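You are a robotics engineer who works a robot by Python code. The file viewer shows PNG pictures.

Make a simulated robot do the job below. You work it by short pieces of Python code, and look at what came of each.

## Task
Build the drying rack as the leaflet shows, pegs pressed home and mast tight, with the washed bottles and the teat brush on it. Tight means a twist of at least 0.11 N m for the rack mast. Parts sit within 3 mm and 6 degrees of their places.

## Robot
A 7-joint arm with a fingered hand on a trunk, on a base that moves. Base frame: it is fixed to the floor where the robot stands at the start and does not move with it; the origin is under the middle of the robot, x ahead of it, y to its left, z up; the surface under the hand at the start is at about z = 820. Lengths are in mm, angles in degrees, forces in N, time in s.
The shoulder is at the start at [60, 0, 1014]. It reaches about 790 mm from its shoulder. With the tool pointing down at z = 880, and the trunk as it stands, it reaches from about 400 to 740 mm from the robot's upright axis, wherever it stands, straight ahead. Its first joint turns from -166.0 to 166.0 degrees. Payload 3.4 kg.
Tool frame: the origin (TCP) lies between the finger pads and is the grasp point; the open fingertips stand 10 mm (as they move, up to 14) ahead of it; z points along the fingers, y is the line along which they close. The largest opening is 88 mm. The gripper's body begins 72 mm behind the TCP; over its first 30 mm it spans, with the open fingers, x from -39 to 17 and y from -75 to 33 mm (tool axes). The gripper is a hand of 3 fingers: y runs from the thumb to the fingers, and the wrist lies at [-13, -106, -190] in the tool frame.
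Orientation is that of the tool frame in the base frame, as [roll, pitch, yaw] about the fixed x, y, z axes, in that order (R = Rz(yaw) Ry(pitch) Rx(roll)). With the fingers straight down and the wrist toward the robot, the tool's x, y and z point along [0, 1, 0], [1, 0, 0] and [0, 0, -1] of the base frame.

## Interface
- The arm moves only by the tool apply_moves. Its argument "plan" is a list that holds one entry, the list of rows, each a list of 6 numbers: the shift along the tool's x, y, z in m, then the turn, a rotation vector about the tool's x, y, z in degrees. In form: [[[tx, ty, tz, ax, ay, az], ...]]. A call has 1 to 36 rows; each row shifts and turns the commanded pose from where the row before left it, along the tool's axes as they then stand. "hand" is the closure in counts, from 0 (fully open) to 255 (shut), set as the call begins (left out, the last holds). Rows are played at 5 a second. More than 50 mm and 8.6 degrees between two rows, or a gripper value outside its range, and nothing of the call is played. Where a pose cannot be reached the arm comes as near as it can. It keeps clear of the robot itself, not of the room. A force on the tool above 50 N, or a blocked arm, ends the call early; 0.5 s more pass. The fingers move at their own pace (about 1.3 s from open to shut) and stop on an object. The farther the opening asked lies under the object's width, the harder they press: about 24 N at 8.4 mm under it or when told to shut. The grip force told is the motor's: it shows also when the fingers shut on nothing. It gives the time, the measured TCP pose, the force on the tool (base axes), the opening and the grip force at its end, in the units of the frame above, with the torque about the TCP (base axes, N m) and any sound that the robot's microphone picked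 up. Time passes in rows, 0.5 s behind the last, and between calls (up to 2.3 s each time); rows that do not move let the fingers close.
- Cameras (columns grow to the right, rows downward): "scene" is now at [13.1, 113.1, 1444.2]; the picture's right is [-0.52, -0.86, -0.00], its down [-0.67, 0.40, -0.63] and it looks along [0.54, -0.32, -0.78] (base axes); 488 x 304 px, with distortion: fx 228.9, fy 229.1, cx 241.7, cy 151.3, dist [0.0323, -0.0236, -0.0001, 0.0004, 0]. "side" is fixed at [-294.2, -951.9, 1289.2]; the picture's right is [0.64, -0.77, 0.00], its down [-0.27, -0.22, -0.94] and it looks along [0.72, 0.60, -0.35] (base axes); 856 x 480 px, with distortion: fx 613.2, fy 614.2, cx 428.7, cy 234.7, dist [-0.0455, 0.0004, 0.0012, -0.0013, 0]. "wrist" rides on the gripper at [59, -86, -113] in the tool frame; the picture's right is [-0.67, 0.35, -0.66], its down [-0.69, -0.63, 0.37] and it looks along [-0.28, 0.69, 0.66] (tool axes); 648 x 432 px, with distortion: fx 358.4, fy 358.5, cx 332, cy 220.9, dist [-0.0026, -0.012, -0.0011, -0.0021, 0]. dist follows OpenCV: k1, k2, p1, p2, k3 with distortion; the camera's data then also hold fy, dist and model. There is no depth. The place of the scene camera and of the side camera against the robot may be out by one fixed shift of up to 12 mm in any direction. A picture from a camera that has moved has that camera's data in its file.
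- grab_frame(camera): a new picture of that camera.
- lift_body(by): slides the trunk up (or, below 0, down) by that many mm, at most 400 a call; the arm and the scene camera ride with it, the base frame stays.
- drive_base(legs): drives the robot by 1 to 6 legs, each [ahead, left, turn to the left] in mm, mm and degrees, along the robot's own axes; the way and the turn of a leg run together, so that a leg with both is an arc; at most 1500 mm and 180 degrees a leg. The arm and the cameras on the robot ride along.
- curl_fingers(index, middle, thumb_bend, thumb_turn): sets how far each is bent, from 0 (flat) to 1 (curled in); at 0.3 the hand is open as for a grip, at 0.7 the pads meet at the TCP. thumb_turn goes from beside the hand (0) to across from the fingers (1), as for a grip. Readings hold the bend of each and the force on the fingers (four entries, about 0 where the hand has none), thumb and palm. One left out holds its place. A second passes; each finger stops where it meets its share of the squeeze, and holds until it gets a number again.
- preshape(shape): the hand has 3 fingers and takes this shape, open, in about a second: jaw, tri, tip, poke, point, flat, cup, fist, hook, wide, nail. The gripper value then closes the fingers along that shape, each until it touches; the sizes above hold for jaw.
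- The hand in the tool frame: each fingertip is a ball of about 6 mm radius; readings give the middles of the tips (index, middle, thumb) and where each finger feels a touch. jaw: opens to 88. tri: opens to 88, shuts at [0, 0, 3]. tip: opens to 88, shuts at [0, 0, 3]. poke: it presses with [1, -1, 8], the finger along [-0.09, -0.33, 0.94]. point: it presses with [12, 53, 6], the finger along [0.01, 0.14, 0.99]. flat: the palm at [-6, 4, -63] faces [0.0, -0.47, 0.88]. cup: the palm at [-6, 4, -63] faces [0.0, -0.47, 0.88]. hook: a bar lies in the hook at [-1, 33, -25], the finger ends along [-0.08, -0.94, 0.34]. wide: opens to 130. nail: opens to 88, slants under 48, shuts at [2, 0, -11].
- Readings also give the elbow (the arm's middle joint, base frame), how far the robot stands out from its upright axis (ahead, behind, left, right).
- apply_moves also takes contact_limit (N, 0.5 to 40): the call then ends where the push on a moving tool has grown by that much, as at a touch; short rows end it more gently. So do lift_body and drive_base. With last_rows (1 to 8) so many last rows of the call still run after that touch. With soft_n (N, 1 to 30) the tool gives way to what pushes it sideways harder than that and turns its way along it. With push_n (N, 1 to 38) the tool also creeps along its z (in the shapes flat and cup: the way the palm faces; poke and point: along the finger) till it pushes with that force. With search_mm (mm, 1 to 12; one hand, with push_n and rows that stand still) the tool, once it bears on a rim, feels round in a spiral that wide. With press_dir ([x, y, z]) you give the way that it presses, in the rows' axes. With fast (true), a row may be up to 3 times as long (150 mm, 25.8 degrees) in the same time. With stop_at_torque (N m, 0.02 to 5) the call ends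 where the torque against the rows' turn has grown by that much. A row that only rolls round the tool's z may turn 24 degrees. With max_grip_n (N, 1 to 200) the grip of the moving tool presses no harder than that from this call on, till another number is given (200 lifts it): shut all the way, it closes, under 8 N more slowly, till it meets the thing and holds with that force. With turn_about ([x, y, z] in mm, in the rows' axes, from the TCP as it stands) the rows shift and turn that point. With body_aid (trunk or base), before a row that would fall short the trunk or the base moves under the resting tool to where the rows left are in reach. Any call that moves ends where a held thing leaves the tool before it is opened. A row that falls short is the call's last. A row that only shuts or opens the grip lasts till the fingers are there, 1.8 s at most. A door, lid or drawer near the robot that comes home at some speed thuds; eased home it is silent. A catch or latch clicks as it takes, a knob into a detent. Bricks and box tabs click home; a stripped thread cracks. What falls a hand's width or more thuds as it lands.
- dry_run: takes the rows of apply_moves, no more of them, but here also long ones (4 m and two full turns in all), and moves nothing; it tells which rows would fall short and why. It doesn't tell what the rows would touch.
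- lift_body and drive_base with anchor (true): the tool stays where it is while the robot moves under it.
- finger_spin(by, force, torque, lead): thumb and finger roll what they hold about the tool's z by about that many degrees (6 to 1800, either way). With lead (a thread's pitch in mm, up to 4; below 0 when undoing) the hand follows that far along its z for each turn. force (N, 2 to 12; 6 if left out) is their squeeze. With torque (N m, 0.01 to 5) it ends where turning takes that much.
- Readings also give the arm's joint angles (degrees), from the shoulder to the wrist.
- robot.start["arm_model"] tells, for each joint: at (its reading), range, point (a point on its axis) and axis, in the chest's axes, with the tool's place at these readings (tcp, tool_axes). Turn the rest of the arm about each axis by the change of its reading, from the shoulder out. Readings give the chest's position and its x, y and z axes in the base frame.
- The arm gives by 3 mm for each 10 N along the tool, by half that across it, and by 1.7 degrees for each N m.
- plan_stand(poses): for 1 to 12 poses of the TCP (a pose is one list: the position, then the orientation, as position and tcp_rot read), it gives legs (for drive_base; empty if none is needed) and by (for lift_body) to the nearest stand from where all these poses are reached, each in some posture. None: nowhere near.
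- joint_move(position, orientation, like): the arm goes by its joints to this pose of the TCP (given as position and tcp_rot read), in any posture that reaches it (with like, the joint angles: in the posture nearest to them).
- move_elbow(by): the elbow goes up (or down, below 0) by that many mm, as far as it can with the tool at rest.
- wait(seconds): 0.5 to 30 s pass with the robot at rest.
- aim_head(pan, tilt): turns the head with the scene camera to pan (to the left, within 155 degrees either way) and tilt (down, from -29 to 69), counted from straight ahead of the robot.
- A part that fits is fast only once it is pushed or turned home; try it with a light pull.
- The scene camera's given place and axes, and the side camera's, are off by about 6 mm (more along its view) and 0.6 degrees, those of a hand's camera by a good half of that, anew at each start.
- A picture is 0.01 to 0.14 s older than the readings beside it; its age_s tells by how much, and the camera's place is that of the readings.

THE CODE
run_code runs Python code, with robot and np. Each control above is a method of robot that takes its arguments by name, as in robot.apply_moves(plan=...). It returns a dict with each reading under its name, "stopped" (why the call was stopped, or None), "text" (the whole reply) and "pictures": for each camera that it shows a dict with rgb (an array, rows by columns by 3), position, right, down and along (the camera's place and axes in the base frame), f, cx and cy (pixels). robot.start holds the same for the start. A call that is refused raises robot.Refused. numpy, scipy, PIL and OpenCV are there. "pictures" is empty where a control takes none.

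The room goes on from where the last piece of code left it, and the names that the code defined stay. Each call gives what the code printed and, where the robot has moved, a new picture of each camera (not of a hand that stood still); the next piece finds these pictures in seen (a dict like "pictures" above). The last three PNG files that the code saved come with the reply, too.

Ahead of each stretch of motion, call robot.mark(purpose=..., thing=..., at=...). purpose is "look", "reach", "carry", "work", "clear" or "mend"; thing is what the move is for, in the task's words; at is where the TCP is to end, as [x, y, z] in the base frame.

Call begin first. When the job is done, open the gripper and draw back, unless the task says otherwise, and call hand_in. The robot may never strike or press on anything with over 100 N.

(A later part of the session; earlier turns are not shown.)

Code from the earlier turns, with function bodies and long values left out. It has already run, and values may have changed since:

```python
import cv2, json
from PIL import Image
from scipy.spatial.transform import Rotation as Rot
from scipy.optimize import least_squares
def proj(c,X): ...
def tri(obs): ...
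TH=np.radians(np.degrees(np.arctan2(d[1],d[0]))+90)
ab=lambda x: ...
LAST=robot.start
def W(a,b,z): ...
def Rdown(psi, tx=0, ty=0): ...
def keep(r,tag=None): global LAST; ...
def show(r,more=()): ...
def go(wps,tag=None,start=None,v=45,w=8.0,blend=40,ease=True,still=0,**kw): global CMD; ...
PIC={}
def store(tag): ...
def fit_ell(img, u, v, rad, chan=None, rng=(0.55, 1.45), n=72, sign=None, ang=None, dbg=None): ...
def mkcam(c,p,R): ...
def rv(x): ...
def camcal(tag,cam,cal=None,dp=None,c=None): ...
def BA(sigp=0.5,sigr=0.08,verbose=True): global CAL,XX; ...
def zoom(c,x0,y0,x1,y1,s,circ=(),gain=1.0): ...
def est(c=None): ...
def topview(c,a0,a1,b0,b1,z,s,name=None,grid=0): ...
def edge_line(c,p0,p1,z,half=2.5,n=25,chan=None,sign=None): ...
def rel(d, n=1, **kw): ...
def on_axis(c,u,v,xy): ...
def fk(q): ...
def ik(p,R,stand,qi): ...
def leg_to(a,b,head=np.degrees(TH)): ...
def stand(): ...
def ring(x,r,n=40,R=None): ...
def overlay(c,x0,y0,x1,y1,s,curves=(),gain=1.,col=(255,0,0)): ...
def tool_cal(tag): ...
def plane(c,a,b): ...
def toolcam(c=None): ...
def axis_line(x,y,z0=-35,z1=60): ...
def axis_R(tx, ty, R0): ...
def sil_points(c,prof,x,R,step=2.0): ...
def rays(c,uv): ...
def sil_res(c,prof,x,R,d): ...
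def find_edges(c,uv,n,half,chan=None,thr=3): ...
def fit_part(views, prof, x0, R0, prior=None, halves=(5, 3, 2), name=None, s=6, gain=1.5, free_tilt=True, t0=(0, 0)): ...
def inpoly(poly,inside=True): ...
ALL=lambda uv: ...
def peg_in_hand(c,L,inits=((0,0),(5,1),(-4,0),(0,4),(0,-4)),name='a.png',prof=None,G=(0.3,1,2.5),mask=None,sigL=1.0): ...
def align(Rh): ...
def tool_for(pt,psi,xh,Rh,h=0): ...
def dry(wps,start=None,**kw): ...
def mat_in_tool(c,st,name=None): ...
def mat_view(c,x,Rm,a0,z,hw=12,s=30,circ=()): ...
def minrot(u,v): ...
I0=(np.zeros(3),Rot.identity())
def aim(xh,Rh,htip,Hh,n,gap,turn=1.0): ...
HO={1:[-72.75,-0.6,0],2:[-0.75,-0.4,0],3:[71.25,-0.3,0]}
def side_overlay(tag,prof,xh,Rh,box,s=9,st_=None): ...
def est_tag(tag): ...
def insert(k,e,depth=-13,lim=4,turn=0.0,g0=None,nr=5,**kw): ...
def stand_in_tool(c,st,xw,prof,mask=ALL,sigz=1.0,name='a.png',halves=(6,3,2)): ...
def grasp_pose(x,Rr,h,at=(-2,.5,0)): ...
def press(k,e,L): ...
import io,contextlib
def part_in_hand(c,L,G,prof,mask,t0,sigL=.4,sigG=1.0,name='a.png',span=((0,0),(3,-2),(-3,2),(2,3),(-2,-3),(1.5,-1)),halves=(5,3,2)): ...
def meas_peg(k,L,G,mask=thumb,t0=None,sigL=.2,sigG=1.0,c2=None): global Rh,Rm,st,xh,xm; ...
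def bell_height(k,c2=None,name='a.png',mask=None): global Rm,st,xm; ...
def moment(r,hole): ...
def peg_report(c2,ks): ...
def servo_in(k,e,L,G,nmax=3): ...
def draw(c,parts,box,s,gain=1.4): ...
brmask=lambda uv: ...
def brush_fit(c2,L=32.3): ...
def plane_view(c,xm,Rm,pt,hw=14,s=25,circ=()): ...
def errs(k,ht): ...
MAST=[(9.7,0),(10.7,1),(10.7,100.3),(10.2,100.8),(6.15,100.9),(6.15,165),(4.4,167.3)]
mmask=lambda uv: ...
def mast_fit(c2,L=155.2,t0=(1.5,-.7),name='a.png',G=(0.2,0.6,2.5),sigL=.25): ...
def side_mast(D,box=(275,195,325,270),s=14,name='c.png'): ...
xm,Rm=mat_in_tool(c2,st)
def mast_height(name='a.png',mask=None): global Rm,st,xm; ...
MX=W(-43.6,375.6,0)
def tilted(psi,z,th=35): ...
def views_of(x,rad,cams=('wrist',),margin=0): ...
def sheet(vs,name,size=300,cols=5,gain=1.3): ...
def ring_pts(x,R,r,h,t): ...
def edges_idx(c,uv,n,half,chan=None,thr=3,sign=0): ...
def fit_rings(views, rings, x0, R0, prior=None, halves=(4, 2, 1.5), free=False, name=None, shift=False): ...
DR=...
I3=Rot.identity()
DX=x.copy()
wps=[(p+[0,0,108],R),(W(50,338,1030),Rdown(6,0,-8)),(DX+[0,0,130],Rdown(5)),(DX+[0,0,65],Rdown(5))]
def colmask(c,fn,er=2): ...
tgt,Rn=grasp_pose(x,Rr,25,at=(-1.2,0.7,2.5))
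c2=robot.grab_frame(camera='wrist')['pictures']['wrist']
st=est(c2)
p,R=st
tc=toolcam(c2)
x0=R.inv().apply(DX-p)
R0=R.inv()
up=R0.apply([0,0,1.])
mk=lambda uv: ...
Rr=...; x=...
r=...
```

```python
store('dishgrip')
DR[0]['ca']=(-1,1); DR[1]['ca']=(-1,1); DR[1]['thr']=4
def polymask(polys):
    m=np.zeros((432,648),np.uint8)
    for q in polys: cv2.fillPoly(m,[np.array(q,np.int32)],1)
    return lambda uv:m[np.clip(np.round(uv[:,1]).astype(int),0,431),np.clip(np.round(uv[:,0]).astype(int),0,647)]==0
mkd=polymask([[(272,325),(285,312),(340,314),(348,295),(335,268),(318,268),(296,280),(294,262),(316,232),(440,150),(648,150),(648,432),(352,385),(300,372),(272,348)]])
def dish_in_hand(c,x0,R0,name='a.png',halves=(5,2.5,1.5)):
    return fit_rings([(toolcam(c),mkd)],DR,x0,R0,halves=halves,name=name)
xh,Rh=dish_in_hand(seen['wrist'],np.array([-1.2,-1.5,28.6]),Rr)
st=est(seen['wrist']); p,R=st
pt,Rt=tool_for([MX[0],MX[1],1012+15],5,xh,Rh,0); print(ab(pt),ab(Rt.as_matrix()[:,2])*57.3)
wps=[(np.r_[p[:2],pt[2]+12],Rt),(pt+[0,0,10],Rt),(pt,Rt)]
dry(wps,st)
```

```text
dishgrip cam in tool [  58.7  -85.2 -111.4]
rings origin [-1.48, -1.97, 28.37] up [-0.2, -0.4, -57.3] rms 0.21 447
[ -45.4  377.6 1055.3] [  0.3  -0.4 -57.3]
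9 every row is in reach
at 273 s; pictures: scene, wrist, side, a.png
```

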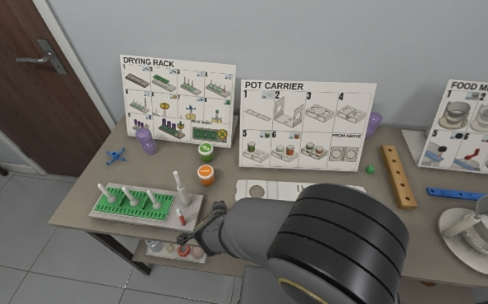

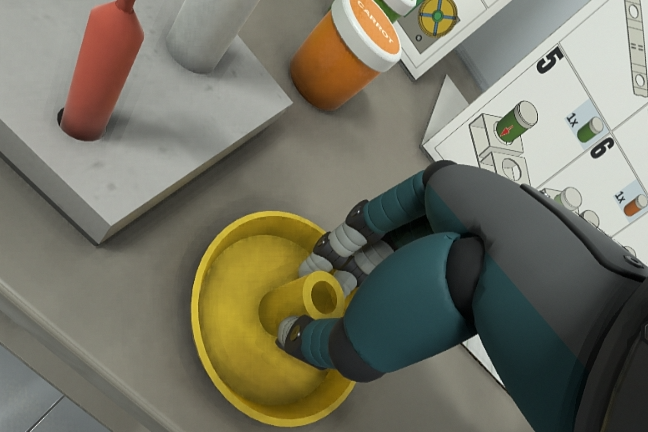

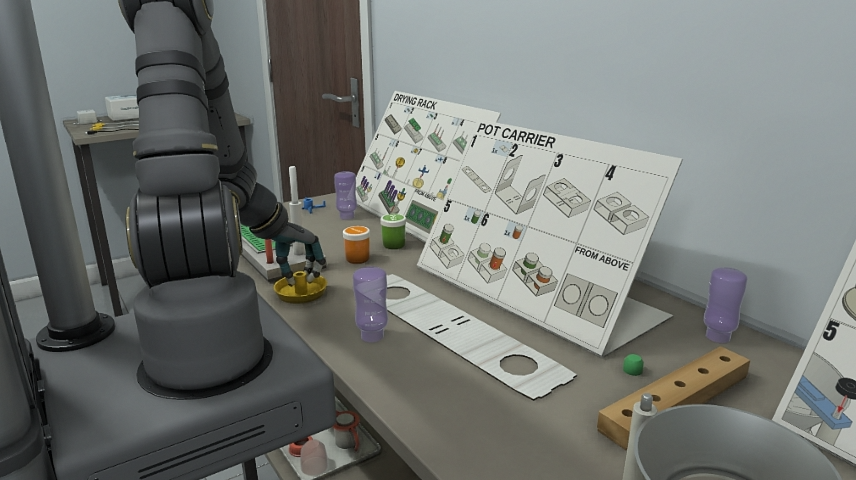

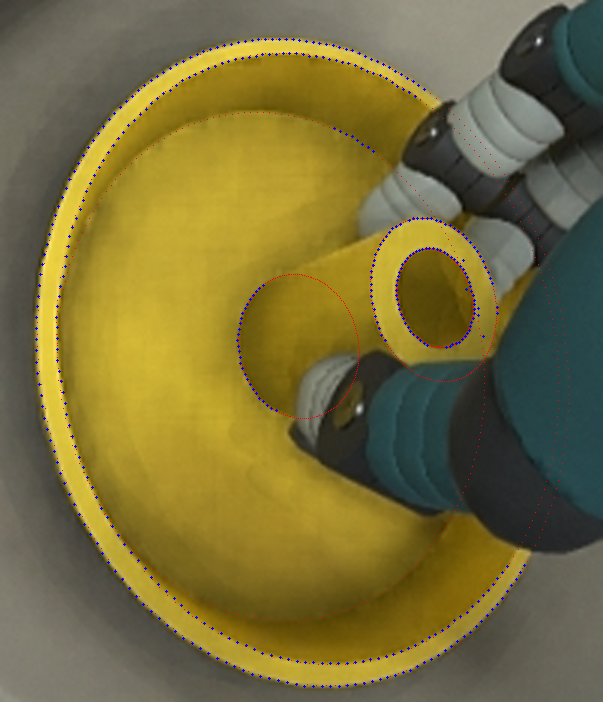

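```python
robot.mark(purpose='carry',thing='dish',at=[float(v) for v in pt])
r=go(wps,'dishhover',start=st,v=30,blend=35)
show(r,('finger forces','fingertips'))
```

```text
t 276.3 stop: None | ab [ -45.4  379.1 1055.3] psi 4.9 z-axis [ 0.  -0.4] F [ 0.   1.  -0.1] T [0.02, -0.02, -0.01] w 14.9 gf 5.6
   > touch: [[4.7, 7.8, 2.5], [-5.8, 7.9, 3.9], [-1.2, -11.8, 3.0]]
t 276.3 stop: None | ab [ -45.4  379.1 1055.3] psi 4.9 z-axis [ 0.  -0.4] F [ 0.   1.  -0.1] T [0.02, -0.02, -0.01] w 14.9 gf 5.6
   finger forces [5.6, 1.7, 0.0, 0.0, 5.8, 0.1]
   fingertips [[5.3, 11.1, 3.3], [-9.0, 12.1, 3.2], [-0.6, -17.1, 2.9]]
   > touch: [[4.7, 7.8, 2.5], [-5.8, 7.9, 3.9], [-1.2, -11.8, 3.0]]
at 276 s; pictures: scene, wrist, side
```

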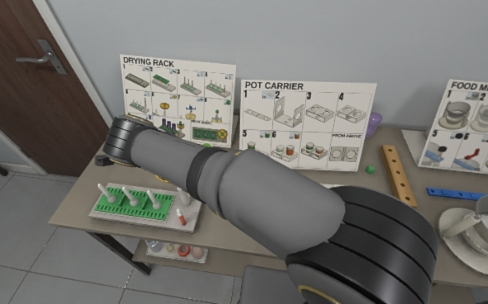

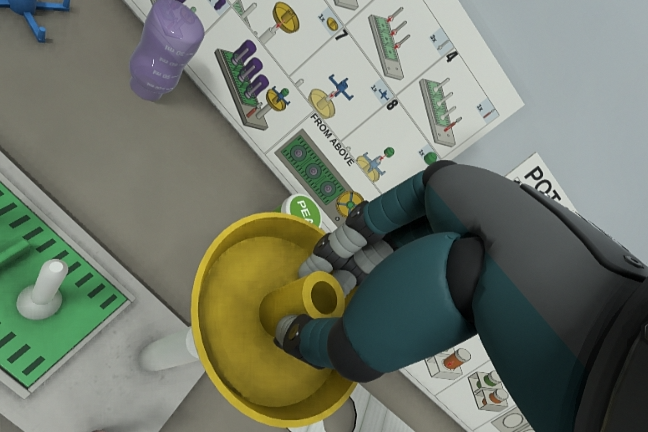

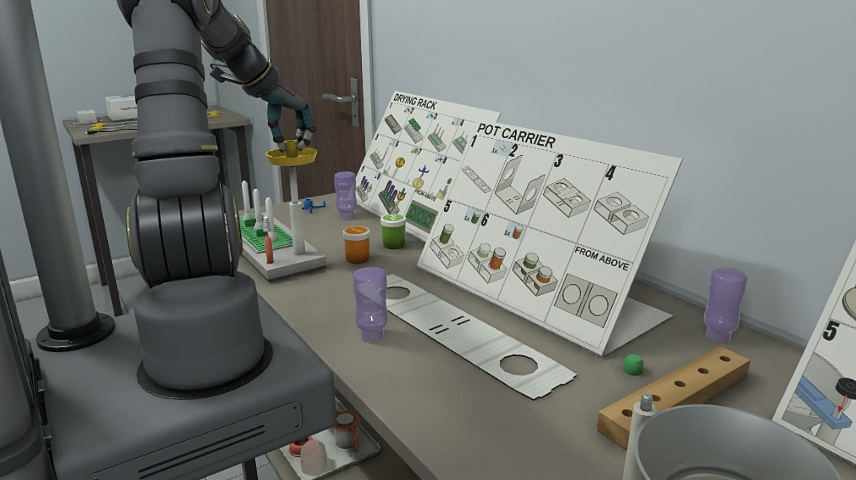

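```python
store('dishhover')
DISH=[(39.5,0),(45.62,14.6)]
def side_axis(c,prof,x0,mask,name=None,R0=I3):
    # lateral (across-view) offset of a revolved part seen in the side camera
    al=np.array(c['along']); d=x0-c['position']; d[2]=0; d/=np.linalg.norm(d)
    with contextlib.redirect_stdout(io.StringIO()):
        x,R=fit_part([(c,mask,1)],prof,x0,R0,prior=lambda x,R:np.r_[((x-x0)@d)/.1,(x[2]-x0[2])/3,(R.as_matrix()[:,2]-R0.as_matrix()[:,2])[:2]*57.3/.1],halves=(3,2,1.5),name=name,s=10)
    lat=np.cross([0,0,1],d); return x,lat
def mast_top(c2,mask,name='b.png'):
    global xm,Rm,st
    st=est(c2); p,R=st
    xa=R.inv().apply(np.r_[MX[:2],844.3]-p); upa=R.inv().apply([0,0,1.])
    xm,Rm=mat_in_tool(c2,st); xb=xm+Rm.apply(HO['far']); upb=Rm.as_matrix()[:,2]
    xc,Rc_=fit_part([(toolcam(c2),mask,1)],MAST,xb,Rm,prior=lambda x,R:np.r_[((x-xb)@upb)/.5,(R.as_matrix()[:,2]-upb)*57.3/.2],halves=(4,2,1.5),name=name)
    upc=Rc_.as_matrix()[:,2]
    tops=[xa+167.3*upa,xb+167.3*upb,xc+167.3*upc]
    for n_,t_,u_ in zip(('arm','mat','mast'),tops,(upa,upb,upc)): print(n_,np.round(t_,2).tolist(),np.round(u_*57.3,1).tolist())
    return tops,upb
c2=seen['wrist']
xh,Rh=dish_in_hand(c2,xh,Rh)
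tops,n=mast_top(c2,lambda uv:uv[:,0]<184)
cs=camcal(None,'side',c=seen['side']); p,R=st
xs,lat=side_axis(cs,MAST,np.r_[MX[:2],844.3],lambda uv:(uv[:,1]>169)&(uv[:,1]<200))
xd0=p+R.apply(xh); xd,_=side_axis(cs,DISH,xd0,lambda uv:(uv[:,1]>155),R0=I3,name='c.png')
print('side: mast',ab(xs),'dish',ab(xd),'pred',ab(xd0),'lateral dish-mast',(xd-xs)@lat,'lat in tool',R.inv().apply(lat),[ (xh-t)@R.inv().apply(lat) for t in tops])
```

```text
dishhover cam in tool [  58.5  -87.3 -112.9]
rings origin [-2.08, -2.2, 28.3] up [0.8, -0.3, -57.3] rms 0.20 453
slots 5 corr [-0.55, 0.17, -1.01, -0.0, 0.06, -0.08] rms px 0.17
fit origin [-2.41, 0.54, 210.09] up [-0.1, -0.4, -57.3] rms 0.40 [60]
arm [-0.75, -2.83, 43.72] [-0.1, -0.4, -57.3]
mat [-1.63, -2.28, 42.89] [-0.1, -0.4, -57.3]
mast [-2.81, -0.71, 42.8] [-0.1, -0.4, -57.3]
side: mast [-43.5 375.9 844.3] dish [ -42.2  376.7 1024.6] pred [ -42.4  376.4 1027. ] lateral dish-mast -1.2767277198027103 lat in tool [ 0.4 -0.9  0. ] [np.float64(-1.23426094069567), np.float64(-0.35235438594209284), np.float64(1.5792807939769353)]
at 276 s; pictures: a.png, b.png, c.png
```

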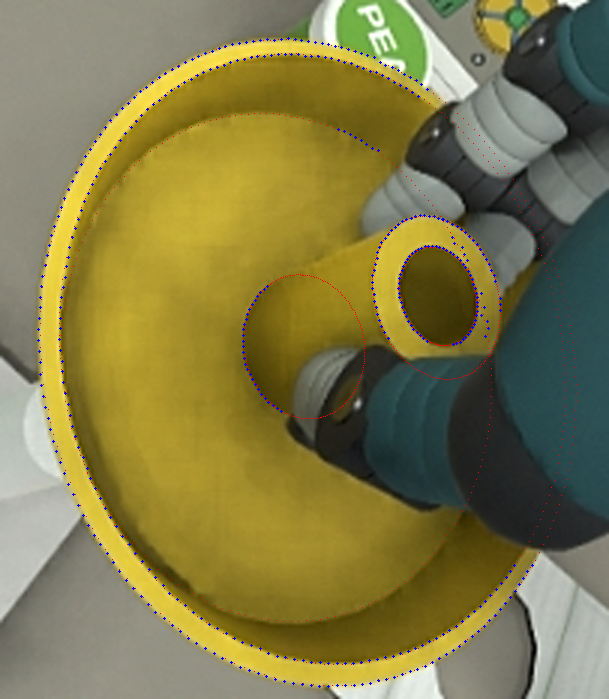

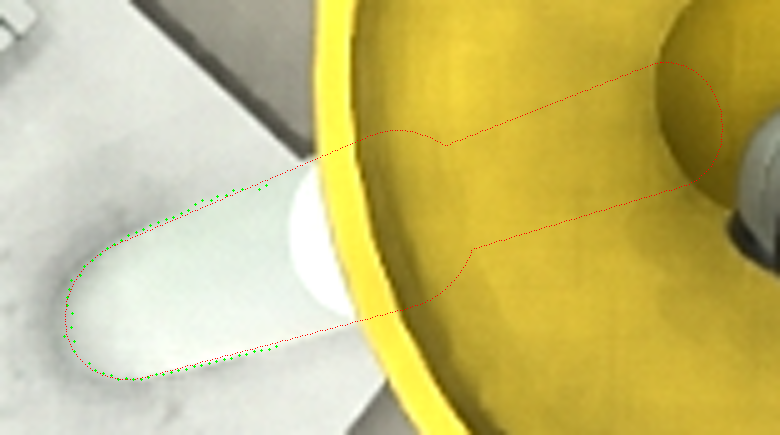

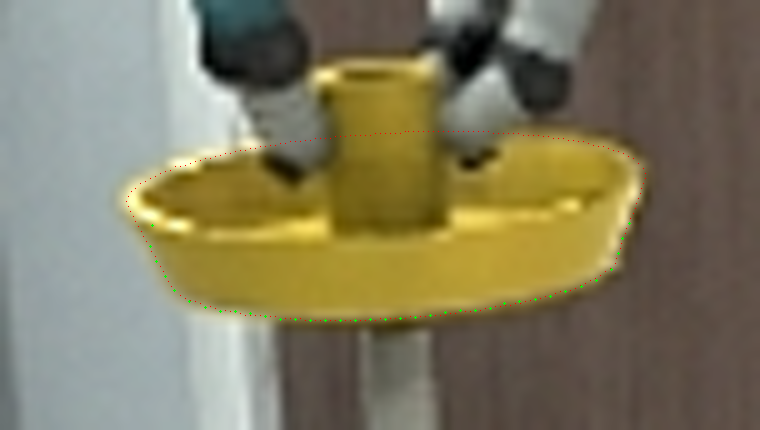

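```python
Ht=np.array([-1.15,-2.8,43.2])
p1,R1=aim(xh,Rh,0,Ht,n,6); p2,_=aim(xh,Rh,0,Ht,n,-69)
print(p1,p2)
robot.mark(purpose='carry',thing='dish',at=[float(v) for v in st[0]+st[1].apply(p2)])
r=go([(p1,R1),(p2,R1)],'dishlower',start=I0,v=4.5,w=1,blend=3,contact_limit=3.5)
show(r,('finger forces','fingertips'))
```

```text
[ 0.5 -0.7  8.9] [ 0.6 -0.2 83.9]
t 281.3 stop: stopped in row 21: the force on the tool changed by as much as was asked; the commanded pose now lies on the row's line, as far along as the tool got | ab [-46.4 376.6 974. ] psi 5.1 z-axis [-0.8 -0.3] F [ 0.8 -1.3  0.7] T [-0.07, 0.05, 0.02] w 14.3 gf 7.1
   > touch: [[4.4, 8.4, 3.0], [-6.2, 8.4, 2.7], [-0.8, -12.5, 2.1]]
t 281.3 stop: stopped in row 21: the force on the tool changed by as much as was asked; the commanded pose now lies on the row's line, as far along as the tool got | ab [-46.4 376.6 974. ] psi 5.1 z-axis [-0.8 -0.3] F [ 0.8 -1.3  0.7] T [-0.07, 0.05, 0.02] w 14.3 gf 7.1
   finger forces [5.8, 1.7, 0.1, 0.1, 7.2, 0.0]
   fingertips [[5.3, 11.1, 3.3], [-9.0, 12.1, 3.2], [-0.2, -15.9, 2.2]]
   > touch: [[4.4, 8.4, 3.0], [-6.2, 8.4, 2.7], [-0.8, -12.5, 2.1]]
at 281 s; pictures: scene, wrist, side
```

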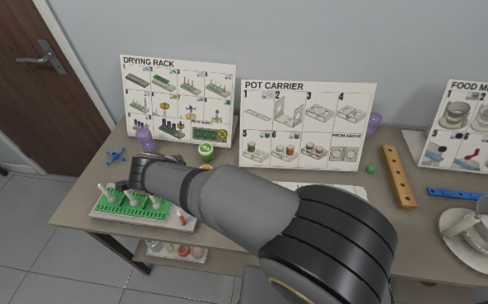

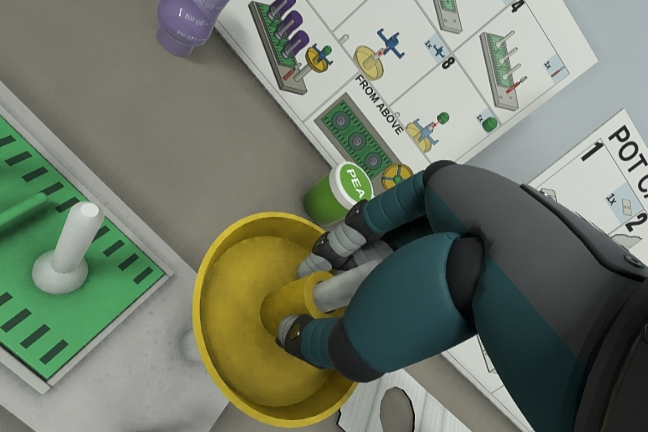

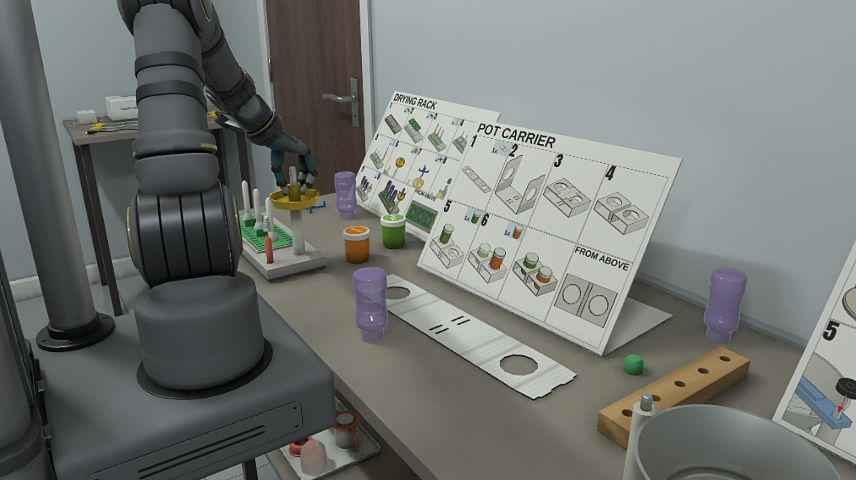

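```python
store('dishset')
vs=views_of(W(-367,534,835),60); print([(v[0],int(v[5])) for v in vs]); sheet(vs,'a.png')
vs2=views_of(W(553.7,601.7,832),30); print([(v[0],int(v[5])) for v in vs2]); sheet(vs2,'b.png')
vs3=sum([views_of(W(*q,873),70) for q in((-243,574),(281,349),(577,781))],[]); print([(v[0],int(v[5])) for v in vs3]); sheet(vs3,'c.png',size=220,cols=8)
```

```text
dishset cam in tool [  59.3  -86.2 -113.7]
[('way1', 386), ('premat', 316), ('matgrip', 293), ('mathover', 336), ('matset', 333), ('matclear', 382), ('stand2', 650), ('h1hover', 360), ('h1touch', 354), ('p1home', 341), ('h2hover', 395), ('p2snap', 360), ('p2clear', 407), ('h3hover', 401), ('p3clear', 418), ('masthover', 381)]
[('start', 574), ('mastspun', 743), ('predish', 482), ('dishgrip', 460)]
[('way1', 388), ('premat', 216), ('matgrip', 192), ('stand2', 572), ('h1hover', 301), ('h1touch', 284), ('p1home', 269), ('h2hover', 355), ('p2snap', 317), ('p2clear', 364), ('h3hover', 377), ('p3clear', 390), ('brclear', 405), ('masthover', 392), ('mastin', 383), ('dishhover', 364), ('dishset', 315), ('start', 336), ('mastspun', 446), ('start', 683), ('prep2', 175), ('p2grip', 141), ('p3down', 176), ('mastspun', 790), ('twisted', 780), ('twisted2', 781), ('predish', 589), ('dishhover', 696), ('dishset', 638)]
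at 281 s; pictures: a.png, b.png, c.png
```

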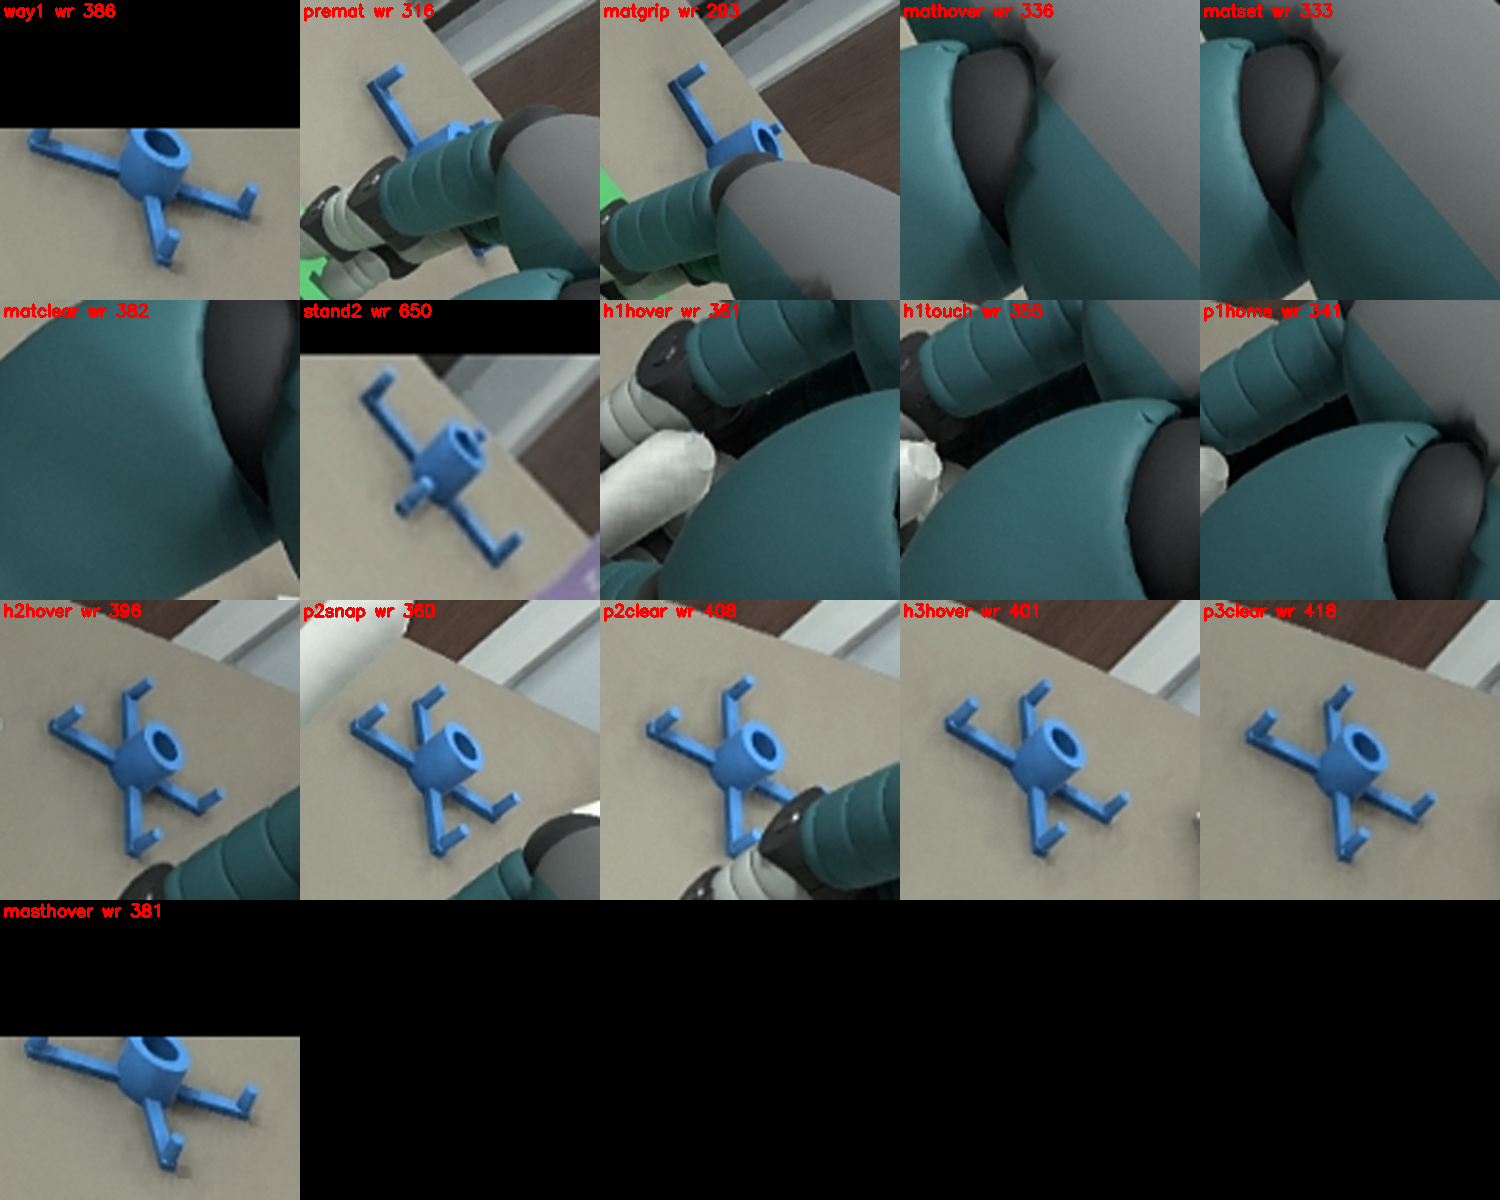

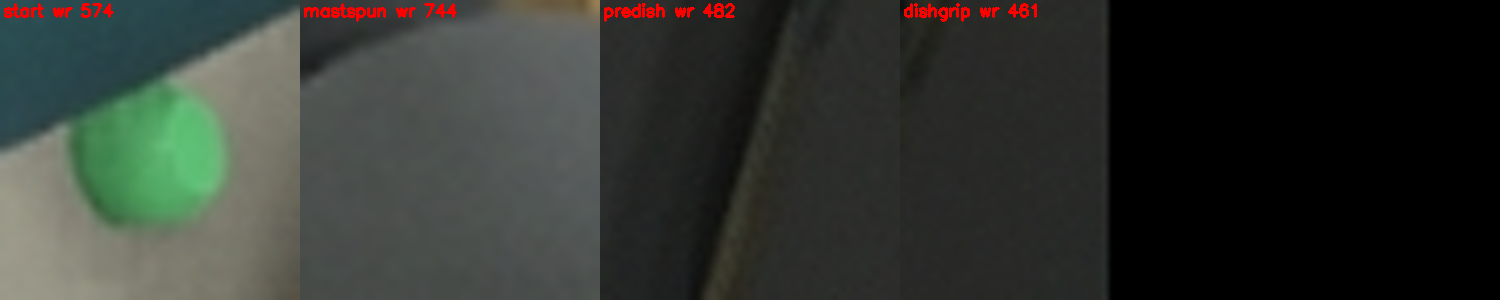

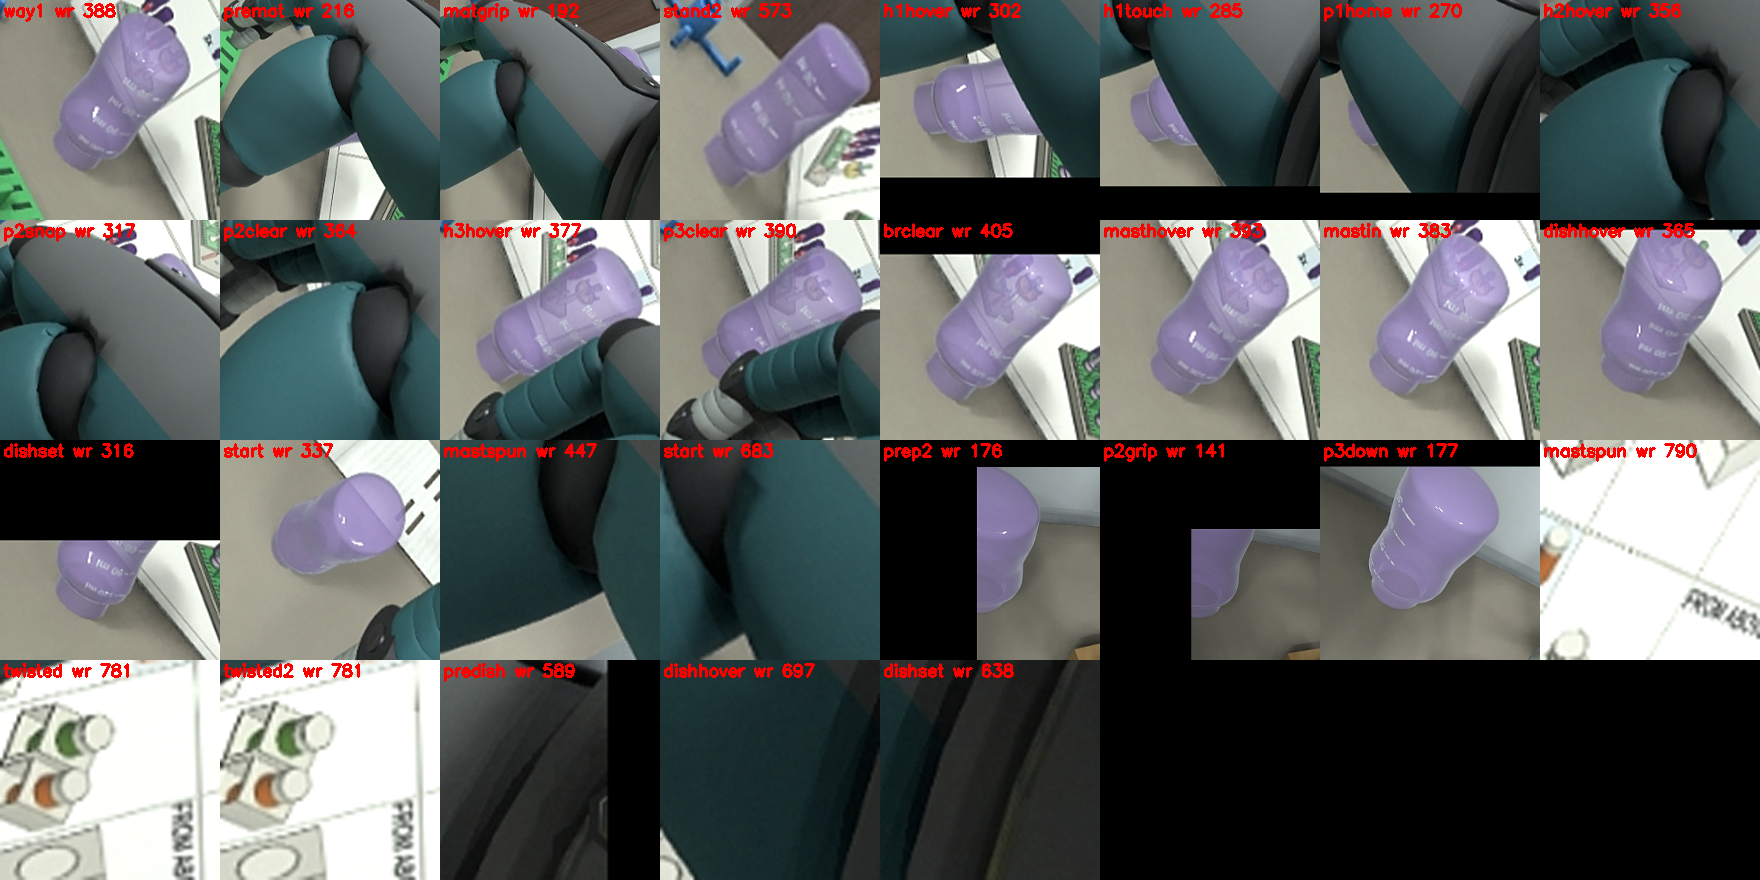

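```python
def shpix(vs,tag,px,py,size=300):
    v=[v for v in vs if v[0]==tag][0]; rp=int(v[4]); return v[2],int(v[3][0])-rp+(px%size)*2*rp/size-.5,int(v[3][1])-rp+(py%size)*2*rp/size-.5
hub={'h2hover':(165,745),'p2snap':(462,746),'h3hover':(1064,741),'p3clear':(1366,745),'masthover':(160,1048),'way1':(160,143),'stand2':(468,441)}
cs=camcal(None,'side',c=seen['side'])
obs=[shpix(vs,t,*q) for t,q in hub.items()]
X,res=tri(obs); print(ab(X),res)
CR=[dict(r=10.95,h=22,thr=8),dict(r=6.64,h=22,sign=1),dict(r=10.95,h=0,ca=(.2,1),sign=1,chan=(1,0,-1),thr=25)]
vw=[(camcal(t,'wrist'),ALL) for t in('h2hover','h3hover','p3clear','masthover','way1')]
x,Rx=fit_rings(vw,CR[:2],np.r_[X[:2],X[2]-22],I3,prior=lambda x,R:np.r_[R.as_matrix()[:2,2]*57.3/.05],shift=True,halves=(2,1.5))
print(ab(x)); CX=np.r_[x[:2],820]; print('hub top',x[2]+22)
T=[]
for t in('h3hover','p3clear','masthover'):
    c=camcal(t,'wrist'); im=topview(c,ab(CX)[0]-60,ab(CX)[0]+60,ab(CX)[1]-60,ab(CX)[1]+60,824,5); cv2.circle(im,(300,300),int(42*5),(255,0,0),1); cv2.circle(im,(300,300),int(11*5),(255,0,0),1);T.append(im)
Image.fromarray(np.hstack(T)).save('a.png')
Image.fromarray(zoom(PIC['predish']['pics']['side'],295,190,335,222,20,gain=1.3)).save('b.png')
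```

```text
[-365.6  533.4  841.9] [0.5, 1.9, 0.9, 0.9, 2.2, 0.4, 1.3]
rings origin [616.76, 204.61, 818.04] up [-0.0, -0.0, 57.3] rms 0.08 561
[-367.2  536.1  818. ]
hub top 840.0350034519967
at 281 s; pictures: a.png, b.png
```

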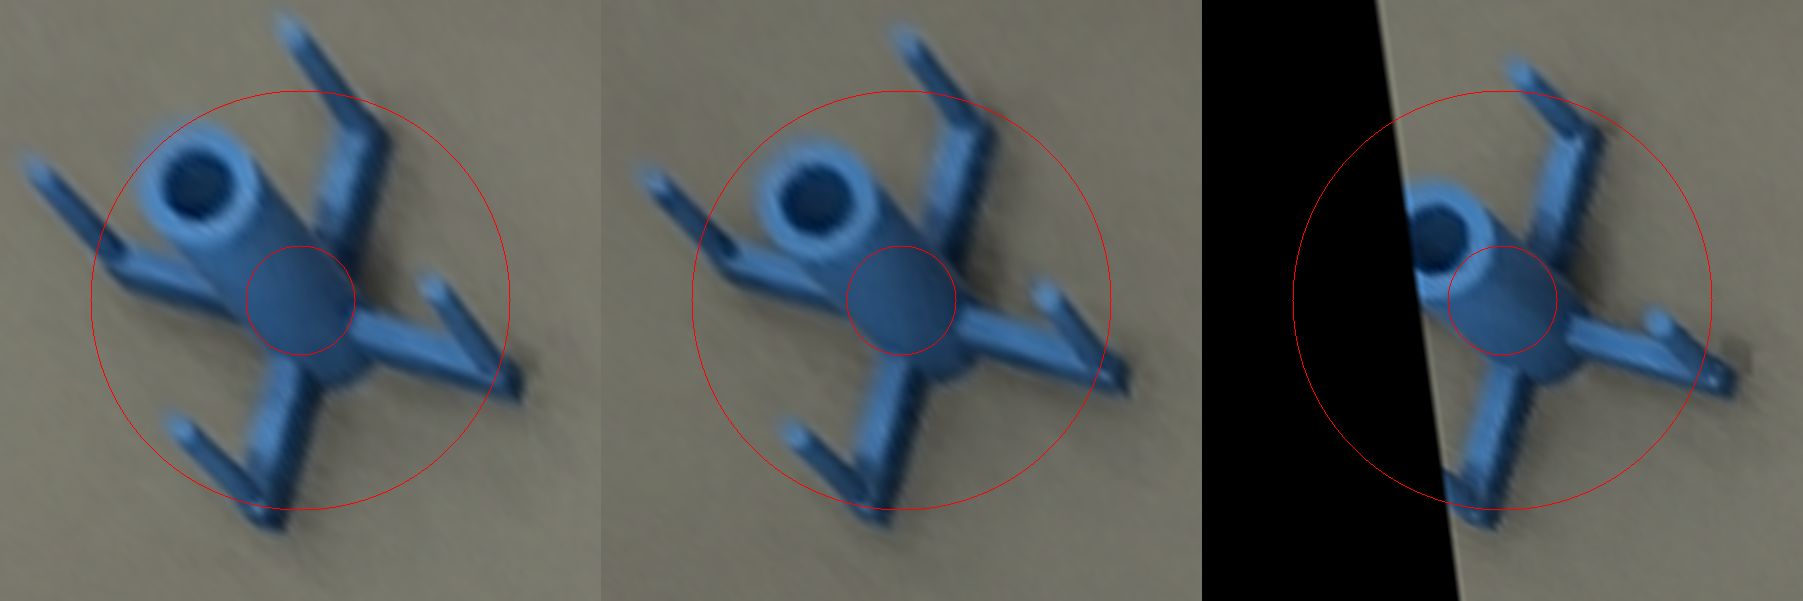

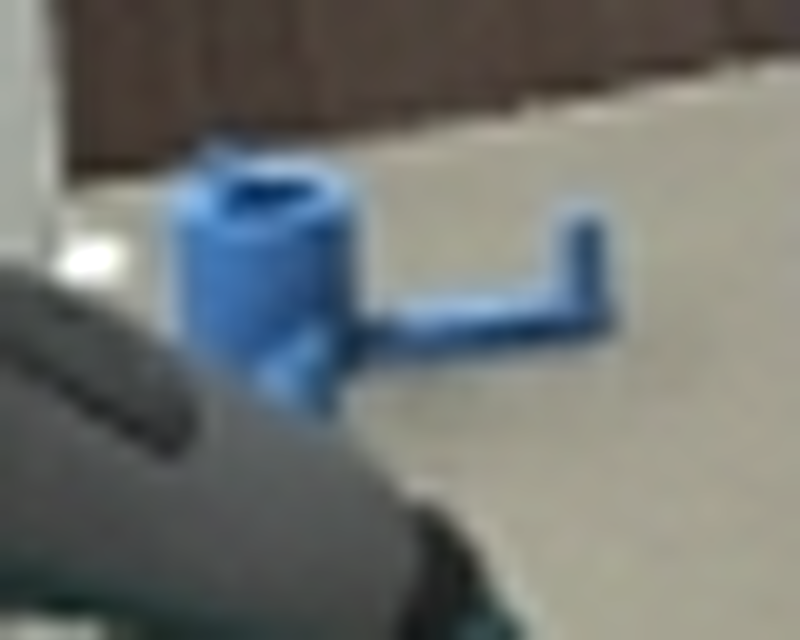

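```python
CX=W(-364.5,532,820); CAPX=W(553.7,601.7,820); B1=W(-243,574,820); B2=W(281,349,820); B3=W(577,781,820)
for a in(125,):
    q=np.array(LAST['joint angles']); 
    for nm,pp,psi in[('ride',W(-46-343+a,377,1050),5),('crosshover',CX+[0,0,120],28),('cross',CX+[0,0,19],28),('crossup',W(-250,450,1050),15),('masthov',np.r_[MX[:2],1050],0),('mastset',np.r_[MX[:2],999],0),('mid',W(250,440,1050),-25),('caphov',CAPX+[0,0,100],-41),('cap',CAPX+[0,0,15],-41),('mid',W(250,440,1050),-25),('masthov',np.r_[MX[:2],1050],-15),('capset',np.r_[MX[:2],1015],-15),('capset',np.r_[MX[:2],965],-15),('b1',B1+[0,0,90],20),('h1',W(-274,356,1035),10),('h1',W(-274,356,935),10)]:
        q,e=ik(pp,Rdown(psi),(a,44,1065),q); print(a,nm,np.round(q),round(e,1))
print(stand(),leg_to(125,44))
```

```text
125 ride [-67.  15.  -2.  94. -38.  57.  78.] 0.0
125 crosshover [-51.  57.   2.  48. -23.  43.  36.] 0.0
125 cross [-52.  67.  -0.  49. -27.  32.  43.] 0.0
125 crossup [-54.  17.  -0.  91. -31.  46.  56.] 0.0
125 masthov [-44. -24.  -1. 135. -35.  47.  63.] 0.0
125 mastset [-43. -20.   0. 141. -42.  38.  73.] 0.0
125 mid [ 10. -19. -10. 130. -12.  32.  13.] 0.0
125 caphov [42. 60. -0. 47.  1. 36. -2.] 0.0
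125 cap [42. 69.  0. 47.  1. 28. -2.] 0.0
125 mid [ 24. -19.   2. 130.  -2.  31.   5.] 0.0
125 masthov [-37. -20.  10. 131. -36.  55.  79.] 0.0
125 capset [-46. -17.   2. 135. -43.  51.  88.] 0.0
125 capset [-48. -10.   1. 140. -51.  44.  99.] 0.0
125 b1 [-38.  44.   5.  76. -33.  28.  45.] 0.0
125 h1 [-67.  14.   2.  98. -40.  54.  78.] 0.0
125 h1 [-68.  23.  -0. 106. -50.  42.  94.] 0.0
(array([343.2,  44.2]), -16.2) [-0.7862415532632311, 218.14888829935128, 0.1418472708592411]
at 281 s; pictures: none, as the robot has not moved
```

```python
p,R=est()
robot.mark(purpose='clear',thing='dish',at=[float(v) for v in p+[0,0,72]])
r=keep(robot.apply_moves(plan=[[[0.]*6]*2],hand=125),'dishopen'); show(r,('finger forces',))
assert r['grip_width']>30
r=go([(p+[0,0,74],R)],'dishclear',start=(p,R),v=25)
c3=robot.grab_frame(camera='side')['pictures']['side']; Image.fromarray(zoom(c3,230,110,350,290,5)).save('a.png')
robot.mark(purpose='reach',thing='cross',at=[float(v) for v in CX+[0,0,58]])
r=keep(robot.drive_base(legs=[leg_to(125,44)]),'drive'); show(r); print(stand())
assert r['stopped'] is None
st=est()
r=go([(CX+W(10,-15,150),Rdown(26)),(CX+[0,0,58],Rdown(28))],'precross',start=st,v=36,w=7,blend=45)
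```

```text
t 283.7 stop: None | ab [-43.7 375.5 974.1] psi 5.1 z-axis [-0.8 -0.3] F [ 0.1 -0.7 -0.5] T [0.01, -0.02, 0.0] w 44.5 gf 0.1
   finger forces [0.0, 0.1, 0.0, 0.0, 0.1, 0.1]
t 285.1 stop: None | ab [ -44.2  375.7 1046.9] psi 5.1 z-axis [-0.8 -0.3] F [-0.1  0.6  0.4] T [0.03, -0.02, 0.03] w 44.5 gf 0.1
t 287.0 stop: None | ab [-263.6  375.2 1047.9] psi 5.0 z-axis [-0.7 -0.4] F [-0.  -0.6  0.2] T [0.01, -0.02, 0.02] w 44.5 gf 0.1
(array([123. ,  39.8]), -16.0)
t 289.7 stop: None | ab [-363.4  531.7  878.1] psi 27.7 z-axis [ 0.3 -0.3] F [0.5 0.3 0.1] T [0.02, 0.0, 0.0] w 44.5 gf 0.1
at 290 s; pictures: scene, wrist, side, a.png
```

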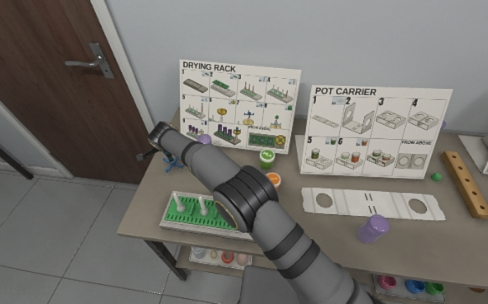

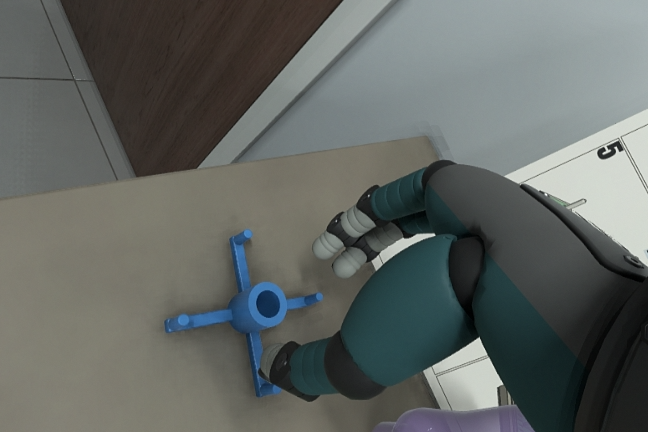

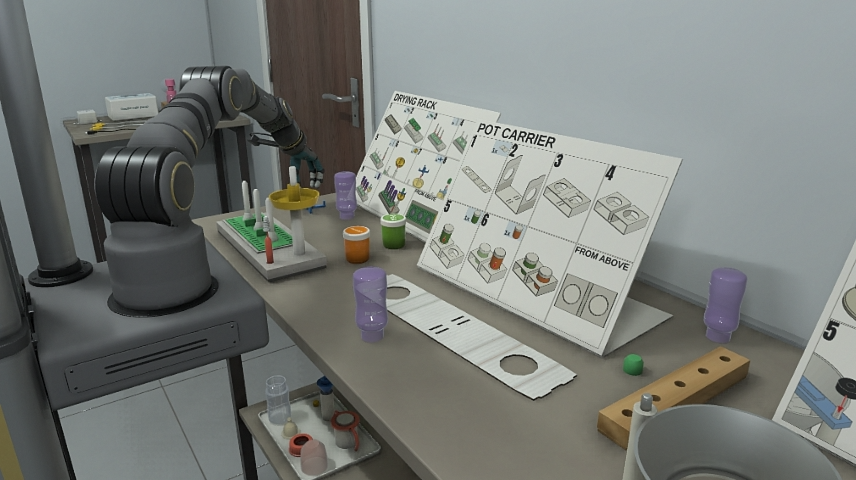

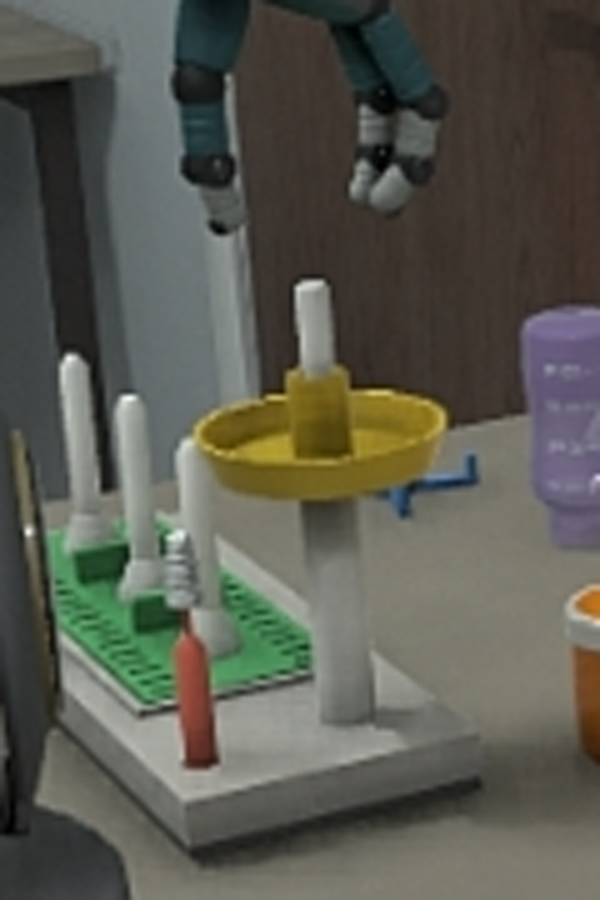

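```python
store('precross')
st=est(seen['wrist']); p,R=st; tc=toolcam(seen['wrist'])
x0=R.inv().apply(CX-p); R0=R.inv(); up=R0.apply([0,0,1.])
CR=[dict(r=10.95,h=22,thr=5),dict(r=6.64,h=22,sign=1),dict(r=10.95,h=0,ca=(.2,1),sign=1,chan=(1,0,-1),thr=15)]
x,Rr=fit_rings([(tc,ALL)],CR,x0,R0,prior=lambda x,Rr:np.r_[((x-x0)@up)/.3,(Rr.as_matrix()[:,2]-up)*57.3/.1],halves=(5,2.5,1.5),free=True,name='a.png')
print(x0,x,ab(p+R.apply(x)))
Image.fromarray(zoom(seen['wrist'],155,220,335,410,6,gain=1.5)).save('b.png')
```

```text
precross cam in tool [  59.2  -85.9 -110.7]
rings origin [2.49, 2.6, 56.62] up [-0.1, -0.4, -57.3] rms 0.06 166
[(10.8, 21.86), (6.62, 21.86), (10.68, 0.22)]
[ 0.9  0.5 56.6] [ 2.5  2.6 56.6] [-366.9  533.1  820. ]
at 290 s; pictures: a.png, b.png
```

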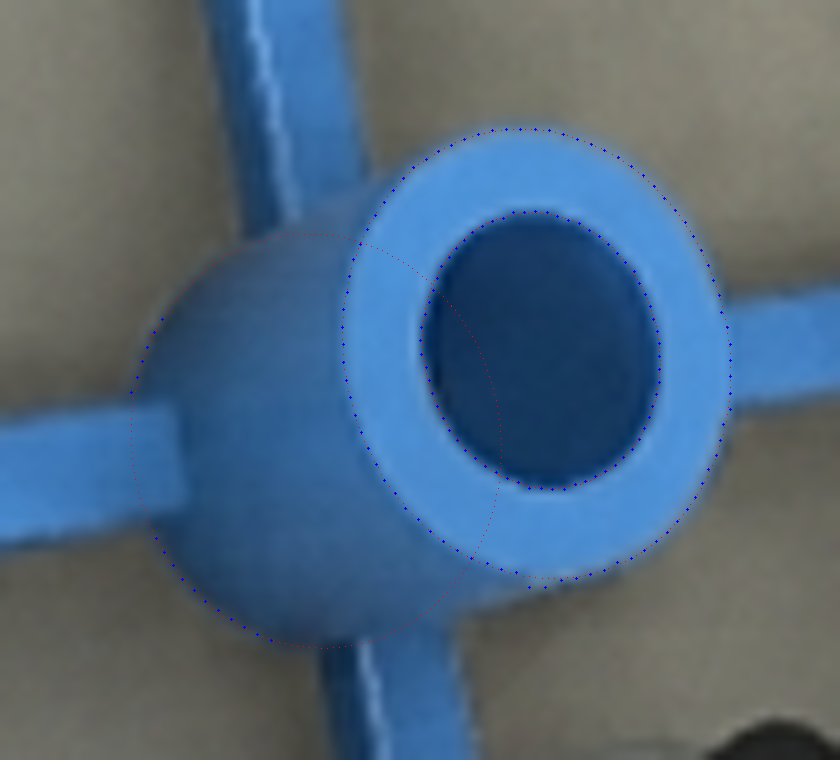

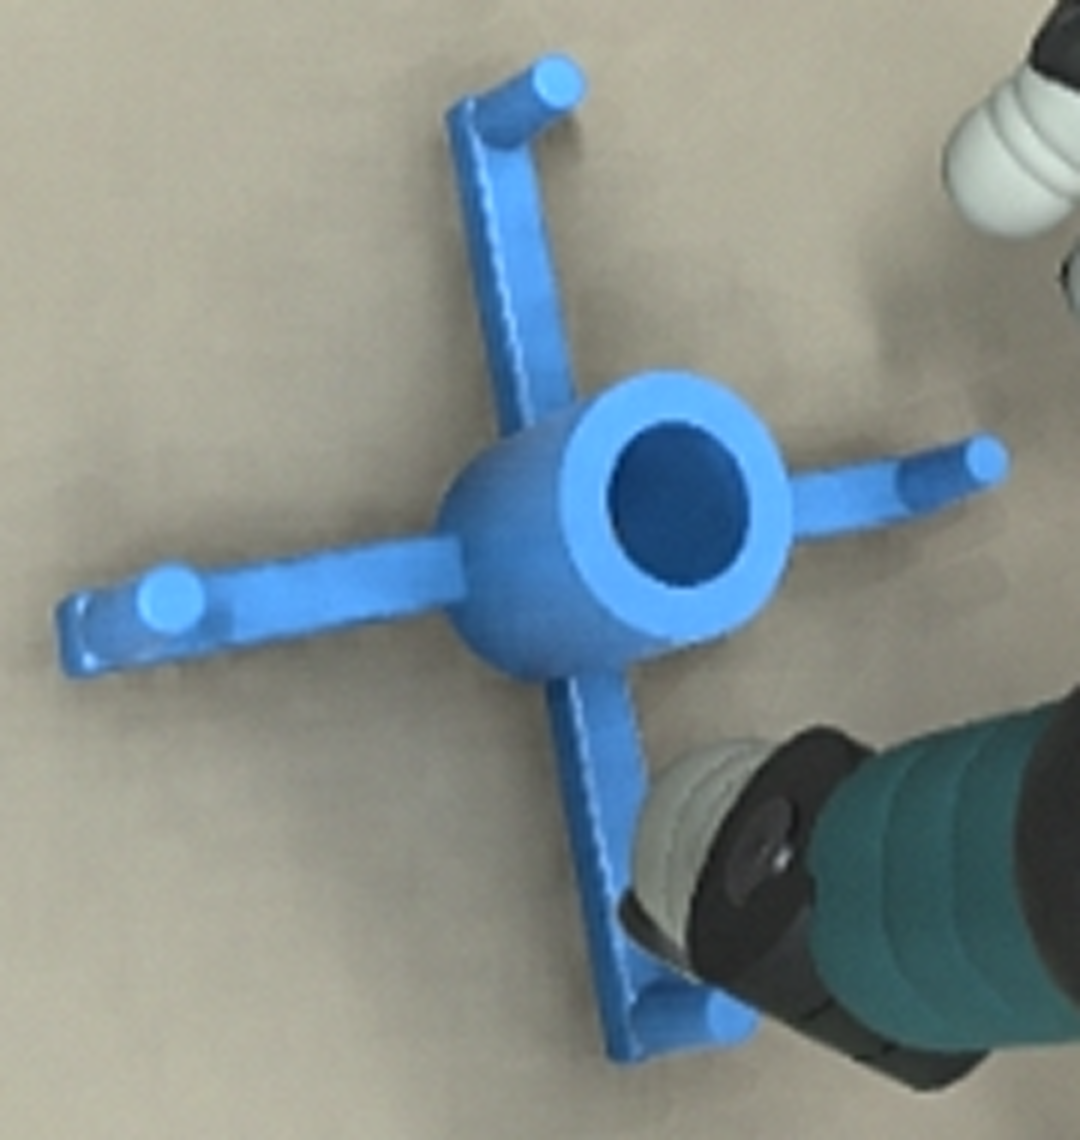

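```python
for g,(r_,h_) in zip(CR,[(10.8,21.86),(6.62,21.86),(10.7,0.2)]): g['r']=r_; g['h']=h_
tips=[]
for (u,v),rad in zip([(558,82),(987,459),(171,598)],(4.3,3.8,5.3)):
    cen,el,E=fit_ell(tc['rgb'],155+u/6-.5,220+v/6-.5,rad,rng=(.6,1.4),n=36); tips.append(cen); print(cen,el[1])
tips=np.array(tips)
def posts(x,R,yaw,r,h): 
    t=np.radians(yaw+np.arange(4)*90); return ring_pts(x,R,r,h,t)
Rt_=Rr*Rot.from_euler('z',TH)   # table axes in tool frame
so=least_squares(lambda v:(proj(tc,posts(x,Rt_,*v))[[2,1,3]]-tips).ravel(),[-17,40,19]); print(so.x,so.fun)
PR,PH=so.x[1:]; 
arm=Rt_.apply([np.cos(np.radians(so.x[0])),np.sin(np.radians(so.x[0])),0]); print('arm dir in tool',np.degrees(np.arctan2(arm[1],arm[0])))
```

```text
[247.3 233.4] (7.051150321960449, 8.239394187927246)
[319. 296.] (6.788952827453613, 7.17617654800415)
[183.  319.4] (10.99849796295166, 11.174083709716797)
[-106.    38.3   15.6] [ 0.  -0.2 -0.1  0.1  0.1  0.1]
arm dir in tool -136.25391900680137
at 290 s; pictures: none, as the robot has not moved
```

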